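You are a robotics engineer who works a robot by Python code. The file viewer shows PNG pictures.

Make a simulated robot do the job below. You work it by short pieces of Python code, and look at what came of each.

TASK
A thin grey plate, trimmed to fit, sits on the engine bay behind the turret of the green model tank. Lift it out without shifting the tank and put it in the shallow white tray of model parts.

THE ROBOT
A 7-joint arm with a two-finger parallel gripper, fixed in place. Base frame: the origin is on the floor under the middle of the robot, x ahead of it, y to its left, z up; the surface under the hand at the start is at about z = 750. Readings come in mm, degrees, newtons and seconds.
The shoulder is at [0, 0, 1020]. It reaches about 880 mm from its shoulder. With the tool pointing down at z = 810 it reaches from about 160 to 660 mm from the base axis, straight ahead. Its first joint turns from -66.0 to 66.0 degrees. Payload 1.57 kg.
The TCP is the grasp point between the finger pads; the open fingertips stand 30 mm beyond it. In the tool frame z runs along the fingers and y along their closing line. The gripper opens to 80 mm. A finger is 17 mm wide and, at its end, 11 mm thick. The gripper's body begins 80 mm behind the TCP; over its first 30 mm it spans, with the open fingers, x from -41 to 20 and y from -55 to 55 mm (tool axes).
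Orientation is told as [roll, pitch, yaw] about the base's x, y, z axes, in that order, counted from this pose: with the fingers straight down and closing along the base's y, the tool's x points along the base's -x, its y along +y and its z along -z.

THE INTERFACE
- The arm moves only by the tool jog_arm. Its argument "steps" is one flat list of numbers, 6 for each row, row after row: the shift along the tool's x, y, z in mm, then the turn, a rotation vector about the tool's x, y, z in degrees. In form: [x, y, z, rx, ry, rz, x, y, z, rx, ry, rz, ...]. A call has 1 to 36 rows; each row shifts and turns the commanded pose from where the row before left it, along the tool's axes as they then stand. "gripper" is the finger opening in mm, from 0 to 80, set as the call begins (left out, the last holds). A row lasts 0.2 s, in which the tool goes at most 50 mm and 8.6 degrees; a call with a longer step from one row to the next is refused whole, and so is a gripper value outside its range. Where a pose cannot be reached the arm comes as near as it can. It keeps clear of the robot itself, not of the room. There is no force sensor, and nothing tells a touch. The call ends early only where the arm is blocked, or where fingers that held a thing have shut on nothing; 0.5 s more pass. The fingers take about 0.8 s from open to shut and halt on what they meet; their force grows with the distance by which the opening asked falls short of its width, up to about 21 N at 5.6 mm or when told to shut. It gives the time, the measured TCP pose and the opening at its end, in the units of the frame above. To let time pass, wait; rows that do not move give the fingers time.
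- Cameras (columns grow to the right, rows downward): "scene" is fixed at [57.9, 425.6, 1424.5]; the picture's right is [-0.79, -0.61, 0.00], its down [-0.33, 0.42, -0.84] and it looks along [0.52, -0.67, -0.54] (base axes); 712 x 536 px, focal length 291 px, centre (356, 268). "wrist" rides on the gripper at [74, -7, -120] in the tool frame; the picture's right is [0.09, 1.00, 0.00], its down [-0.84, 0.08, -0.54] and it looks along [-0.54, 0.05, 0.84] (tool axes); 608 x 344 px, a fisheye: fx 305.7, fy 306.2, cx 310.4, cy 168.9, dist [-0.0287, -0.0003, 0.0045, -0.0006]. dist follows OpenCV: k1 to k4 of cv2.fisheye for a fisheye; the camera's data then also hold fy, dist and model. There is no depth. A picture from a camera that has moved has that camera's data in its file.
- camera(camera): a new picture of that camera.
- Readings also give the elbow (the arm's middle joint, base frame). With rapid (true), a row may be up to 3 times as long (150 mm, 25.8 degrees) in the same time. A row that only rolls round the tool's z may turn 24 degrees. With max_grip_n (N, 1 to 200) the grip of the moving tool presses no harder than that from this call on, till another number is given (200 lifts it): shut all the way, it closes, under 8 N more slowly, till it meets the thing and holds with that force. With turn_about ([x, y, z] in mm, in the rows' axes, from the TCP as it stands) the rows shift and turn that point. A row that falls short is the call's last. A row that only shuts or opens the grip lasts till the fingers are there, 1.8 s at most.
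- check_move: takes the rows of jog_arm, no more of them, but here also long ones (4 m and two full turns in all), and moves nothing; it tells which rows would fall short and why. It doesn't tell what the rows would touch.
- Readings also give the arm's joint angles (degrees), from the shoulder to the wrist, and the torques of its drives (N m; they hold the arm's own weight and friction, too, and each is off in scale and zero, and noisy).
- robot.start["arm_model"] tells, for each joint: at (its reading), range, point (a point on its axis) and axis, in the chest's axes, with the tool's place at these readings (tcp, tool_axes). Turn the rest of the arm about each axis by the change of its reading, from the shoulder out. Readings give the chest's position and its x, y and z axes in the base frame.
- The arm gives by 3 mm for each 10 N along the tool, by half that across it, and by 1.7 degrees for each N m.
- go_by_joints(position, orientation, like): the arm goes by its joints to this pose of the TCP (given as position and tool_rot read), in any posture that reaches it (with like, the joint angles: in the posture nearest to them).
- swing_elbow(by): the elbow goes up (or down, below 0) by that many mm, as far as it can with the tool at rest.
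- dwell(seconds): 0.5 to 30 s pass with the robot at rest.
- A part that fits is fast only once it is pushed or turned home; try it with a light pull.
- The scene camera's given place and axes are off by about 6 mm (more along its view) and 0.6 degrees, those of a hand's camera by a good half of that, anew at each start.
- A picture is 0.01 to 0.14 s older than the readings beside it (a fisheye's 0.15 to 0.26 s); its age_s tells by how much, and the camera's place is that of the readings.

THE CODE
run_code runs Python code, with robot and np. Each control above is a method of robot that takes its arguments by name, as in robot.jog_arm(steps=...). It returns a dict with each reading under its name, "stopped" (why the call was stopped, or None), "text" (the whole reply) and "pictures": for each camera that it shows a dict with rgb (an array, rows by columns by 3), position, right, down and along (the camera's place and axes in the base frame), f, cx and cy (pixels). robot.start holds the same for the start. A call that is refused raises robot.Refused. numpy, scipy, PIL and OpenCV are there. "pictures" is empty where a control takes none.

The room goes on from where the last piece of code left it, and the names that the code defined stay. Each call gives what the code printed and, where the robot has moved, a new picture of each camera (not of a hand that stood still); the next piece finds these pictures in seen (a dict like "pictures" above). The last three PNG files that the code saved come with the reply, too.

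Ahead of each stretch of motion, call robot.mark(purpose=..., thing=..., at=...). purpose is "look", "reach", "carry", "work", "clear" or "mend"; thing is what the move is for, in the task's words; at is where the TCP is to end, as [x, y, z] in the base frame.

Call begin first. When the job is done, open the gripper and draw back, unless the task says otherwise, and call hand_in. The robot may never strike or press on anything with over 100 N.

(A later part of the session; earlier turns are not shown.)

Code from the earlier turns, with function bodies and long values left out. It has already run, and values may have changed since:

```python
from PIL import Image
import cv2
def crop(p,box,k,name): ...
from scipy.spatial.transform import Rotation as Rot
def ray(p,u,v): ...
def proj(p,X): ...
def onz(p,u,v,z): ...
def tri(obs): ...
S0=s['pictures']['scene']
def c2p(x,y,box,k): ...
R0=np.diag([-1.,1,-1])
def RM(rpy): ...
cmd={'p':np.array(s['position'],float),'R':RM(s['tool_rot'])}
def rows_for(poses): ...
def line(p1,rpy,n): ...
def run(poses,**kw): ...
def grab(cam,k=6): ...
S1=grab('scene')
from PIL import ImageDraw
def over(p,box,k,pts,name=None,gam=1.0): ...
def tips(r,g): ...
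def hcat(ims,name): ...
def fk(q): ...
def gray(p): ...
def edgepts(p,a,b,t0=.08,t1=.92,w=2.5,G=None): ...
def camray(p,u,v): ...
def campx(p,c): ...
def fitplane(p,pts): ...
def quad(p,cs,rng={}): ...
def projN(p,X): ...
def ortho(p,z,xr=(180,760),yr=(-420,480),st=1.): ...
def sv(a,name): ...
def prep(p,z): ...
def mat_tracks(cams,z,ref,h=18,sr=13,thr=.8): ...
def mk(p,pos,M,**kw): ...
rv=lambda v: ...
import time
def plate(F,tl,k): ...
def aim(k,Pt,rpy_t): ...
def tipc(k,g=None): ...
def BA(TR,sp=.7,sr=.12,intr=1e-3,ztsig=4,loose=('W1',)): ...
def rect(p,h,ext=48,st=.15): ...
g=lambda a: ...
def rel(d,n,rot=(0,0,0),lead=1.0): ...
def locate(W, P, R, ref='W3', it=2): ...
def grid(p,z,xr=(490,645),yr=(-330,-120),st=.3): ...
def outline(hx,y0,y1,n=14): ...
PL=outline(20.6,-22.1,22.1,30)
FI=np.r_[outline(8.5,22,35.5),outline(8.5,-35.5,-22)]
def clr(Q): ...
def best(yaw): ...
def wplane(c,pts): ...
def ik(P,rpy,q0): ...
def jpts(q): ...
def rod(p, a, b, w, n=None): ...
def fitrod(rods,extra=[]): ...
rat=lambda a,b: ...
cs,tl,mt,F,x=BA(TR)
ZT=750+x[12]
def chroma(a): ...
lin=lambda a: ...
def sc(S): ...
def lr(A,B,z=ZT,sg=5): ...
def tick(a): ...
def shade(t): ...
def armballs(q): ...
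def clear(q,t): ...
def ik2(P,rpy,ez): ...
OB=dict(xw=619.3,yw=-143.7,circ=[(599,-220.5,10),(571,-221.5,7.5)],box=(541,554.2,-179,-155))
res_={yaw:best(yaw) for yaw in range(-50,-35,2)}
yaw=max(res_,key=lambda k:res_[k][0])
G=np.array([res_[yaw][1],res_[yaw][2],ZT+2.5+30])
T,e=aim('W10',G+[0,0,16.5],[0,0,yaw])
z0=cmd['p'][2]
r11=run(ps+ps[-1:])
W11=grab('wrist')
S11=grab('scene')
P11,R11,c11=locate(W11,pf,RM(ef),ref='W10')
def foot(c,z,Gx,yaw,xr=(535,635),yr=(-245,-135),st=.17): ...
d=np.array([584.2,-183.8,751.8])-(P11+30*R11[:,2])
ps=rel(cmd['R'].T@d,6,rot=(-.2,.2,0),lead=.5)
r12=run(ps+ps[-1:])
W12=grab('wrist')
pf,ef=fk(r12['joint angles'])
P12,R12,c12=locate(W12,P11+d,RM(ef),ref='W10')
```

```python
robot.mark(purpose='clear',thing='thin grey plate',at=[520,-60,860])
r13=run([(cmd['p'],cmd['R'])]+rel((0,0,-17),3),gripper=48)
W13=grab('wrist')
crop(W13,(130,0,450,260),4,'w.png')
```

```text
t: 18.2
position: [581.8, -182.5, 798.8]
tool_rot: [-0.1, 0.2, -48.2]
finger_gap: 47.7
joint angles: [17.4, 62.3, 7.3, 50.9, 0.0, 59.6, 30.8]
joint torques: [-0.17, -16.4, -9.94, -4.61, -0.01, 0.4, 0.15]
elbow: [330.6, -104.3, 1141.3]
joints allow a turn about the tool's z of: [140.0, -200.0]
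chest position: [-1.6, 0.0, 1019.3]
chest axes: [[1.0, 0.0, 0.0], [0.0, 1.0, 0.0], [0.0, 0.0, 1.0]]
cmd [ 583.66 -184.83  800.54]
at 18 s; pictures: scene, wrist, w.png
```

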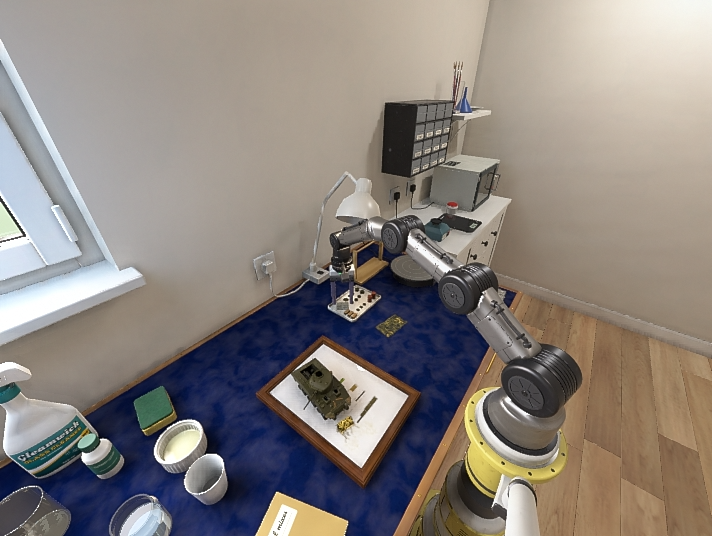

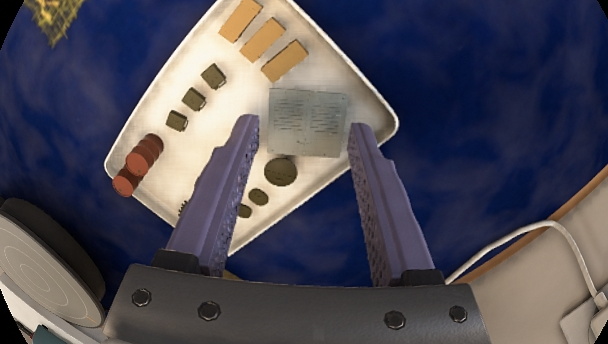

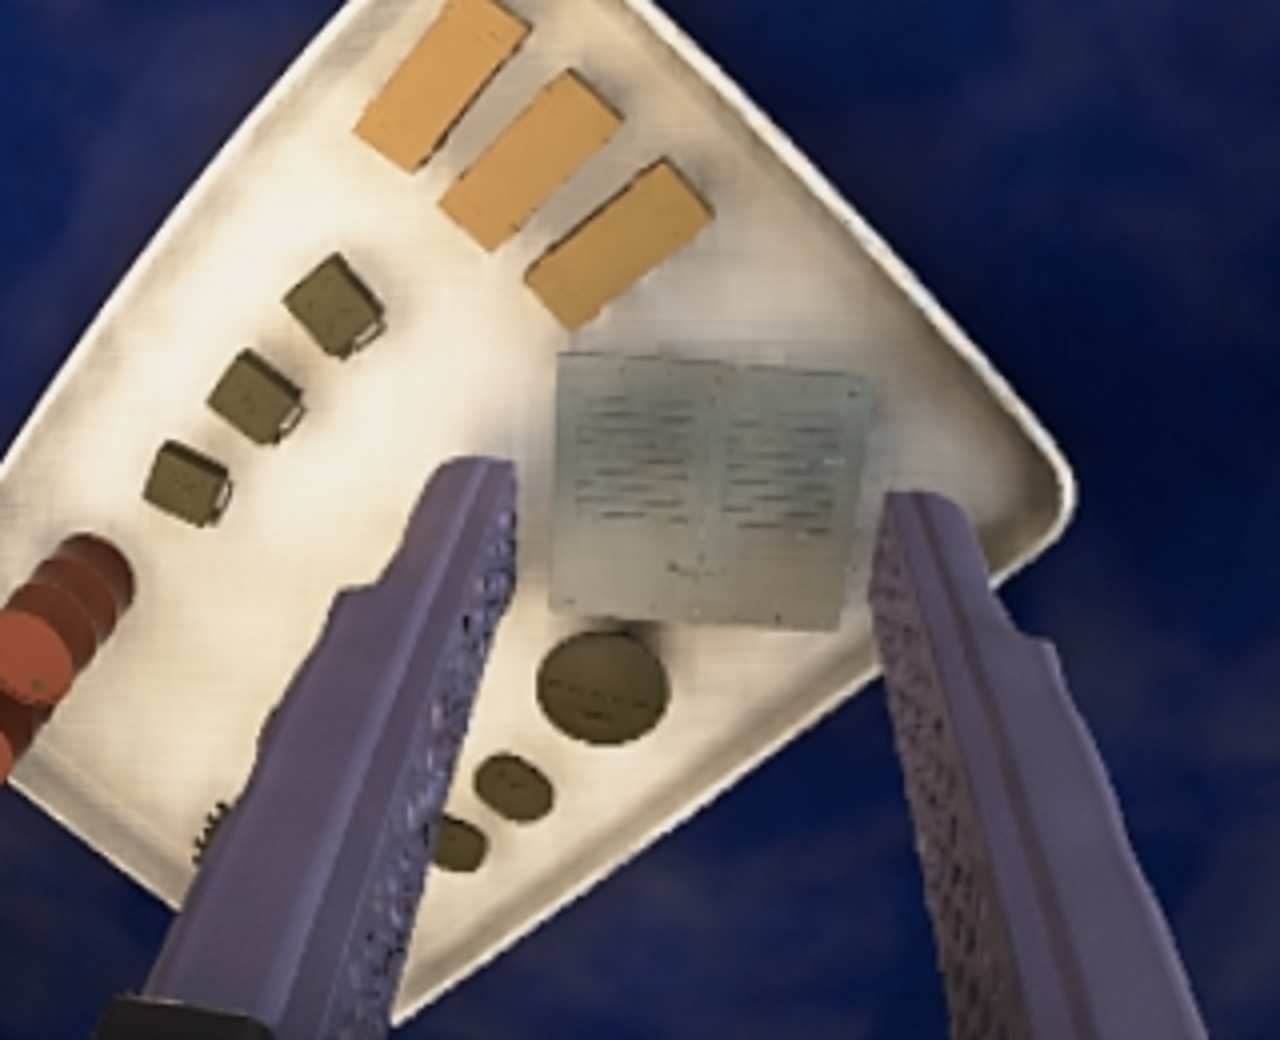

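```python
ps=line([520,-45,865],[0,0,-30],9);z0=cmd['p'][2];y0=cmd['p'][1]
for p_,R_ in ps:
    a=(p_[1]-y0)/(-45-y0);p_[2]=z0+(865-z0)*(.15*a+.85*a*a)
q=np.array(r13['joint angles']);cl=[[round(clear(q,t)) for t in(870,900,930)]]
for p_,R_ in ps:
    q=ik(p_,Rot.from_matrix(R_@R0).as_euler('xyz',degrees=True),q);cl.append([round(clear(q,t)) for t in(870,900,930)])
print(cl)
assert min(c[1] for c in cl)>=cl[0][1]-2
robot.mark(purpose='clear',thing='thin grey plate',at=[520,-45,865])
r14=run(ps,gripper=80)
W14=grab('wrist');S14=grab('scene')
crop(W14,(60,60,360,280),4,'w.png')
hcat([over(S0,(275,275,390,440),6,[]),over(S14,(275,275,390,440),6,[])],'s.png')
pf,ef=fk(r14['joint angles']);P14,R14,c14=locate(W14,pf,RM(ef),ref='W0')
sv(np.vstack([np.hstack([grid(cs['W0'],ZT+5),grid(c14,ZT+5)]),np.hstack([grid(sc(S1),ZT+5),grid(sc(S14),ZT+5)])]),'b.png')
A=gray(S1)[378:425,295:355];B=gray(S14)[378:425,295:355]
print(cv2.findTransformECC(A,B,np.eye(2,3,dtype=np.float32),cv2.MOTION_EUCLIDEAN))
```

```text
[[3, 14, 26], [3, 15, 26], [9, 21, 34], [17, 32, 44], [31, 46, 52], [45, 54, 65], [53, 65, 80], [61, 76, 95], [68, 86, 106], [71, 89, 110]]
t: 20.4
position: [519.8, -43.0, 863.8]
tool_rot: [0.1, -0.1, -30.3]
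finger_gap: 79.7
joint angles: [4.7, 38.2, 15.9, 75.9, 0.0, 49.9, 25.5]
joint torques: [-0.25, -13.78, -9.06, -4.1, 0.05, 0.4, 0.12]
elbow: [280.2, -22.9, 1249.7]
joints allow a turn about the tool's z of: [140.0, -190.0]
chest position: [-1.6, 0.0, 1019.3]
chest axes: [[1.0, 0.0, 0.0], [0.0, 1.0, 0.0], [0.0, 0.0, 1.0]]
cmd [520. -45. 865.]
n 140 rms 0.26 tcp [522.6  -47.08 862.68] [  0.09  -0.22 -30.24]
(0.9949254693566337, array([[ 1.  ,  0.  , -0.08],
       [-0.  ,  1.  ,  0.06]], dtype=float32))
at 20 s; pictures: scene, wrist, w.png, s.png, b.png
```

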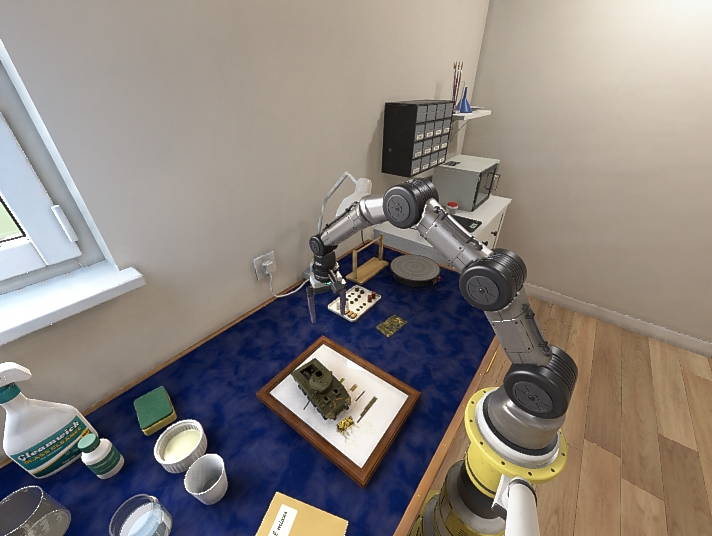

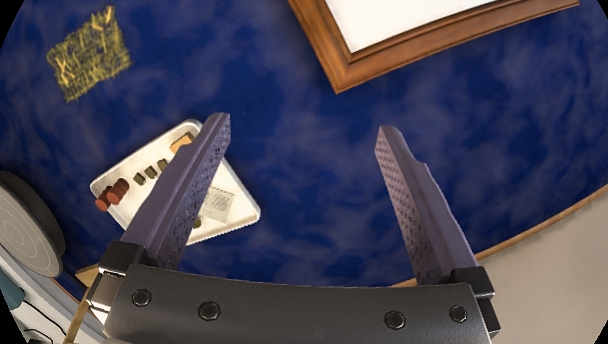

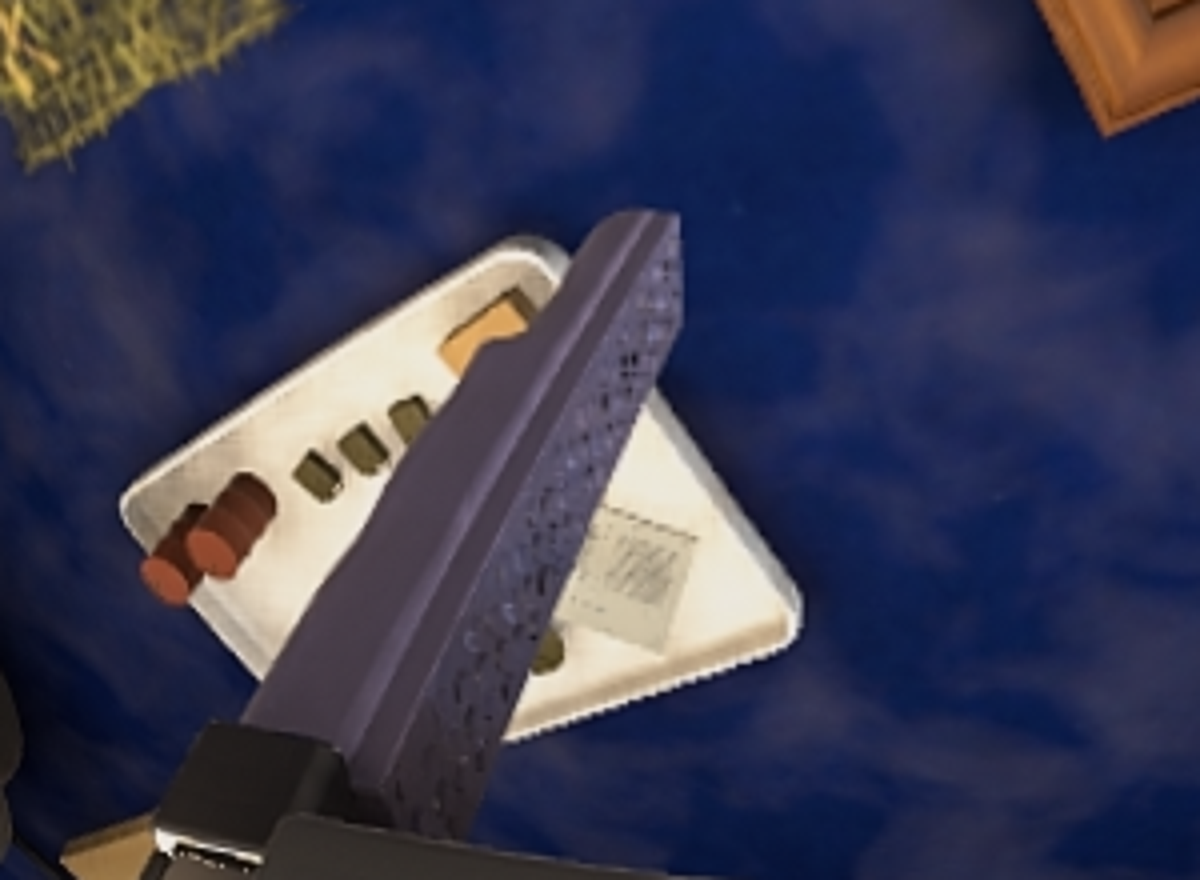

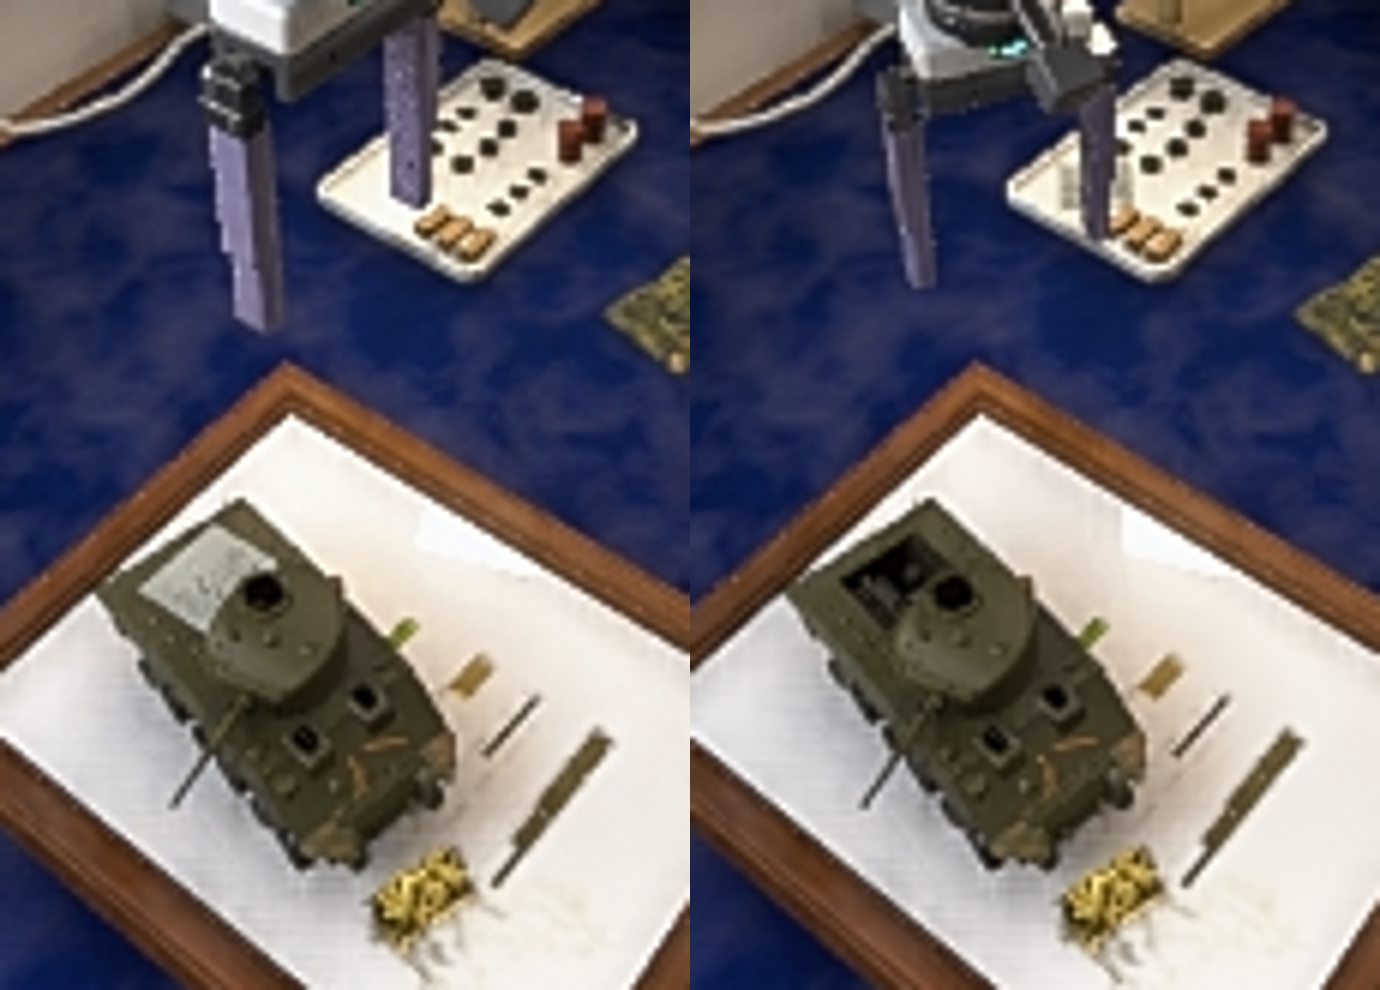

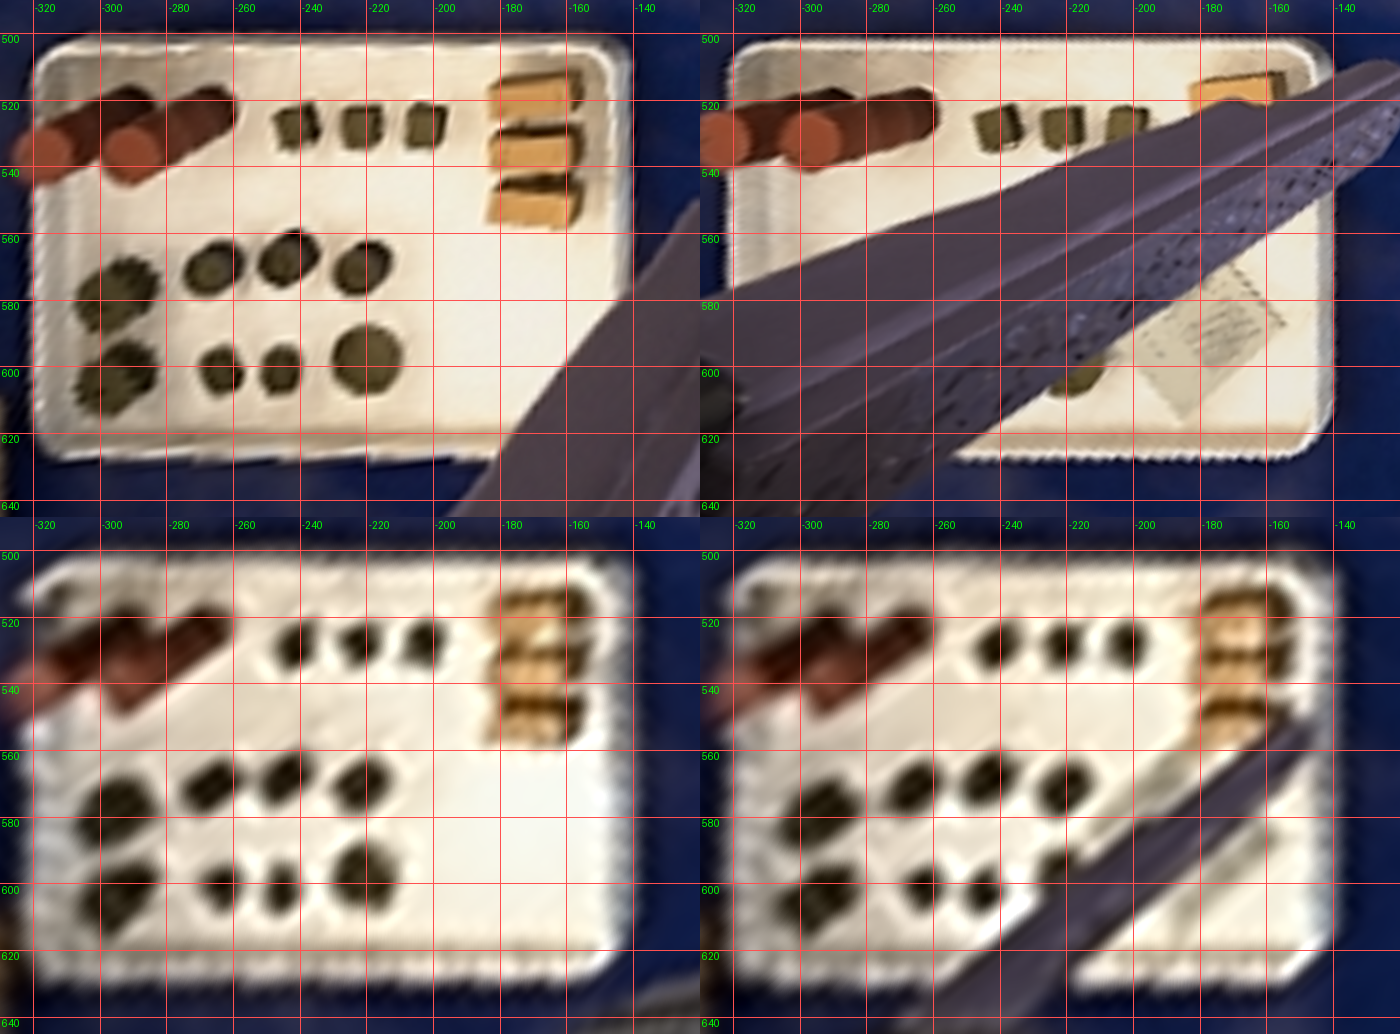

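Request:
hand_in()

```text
Handed in.
```

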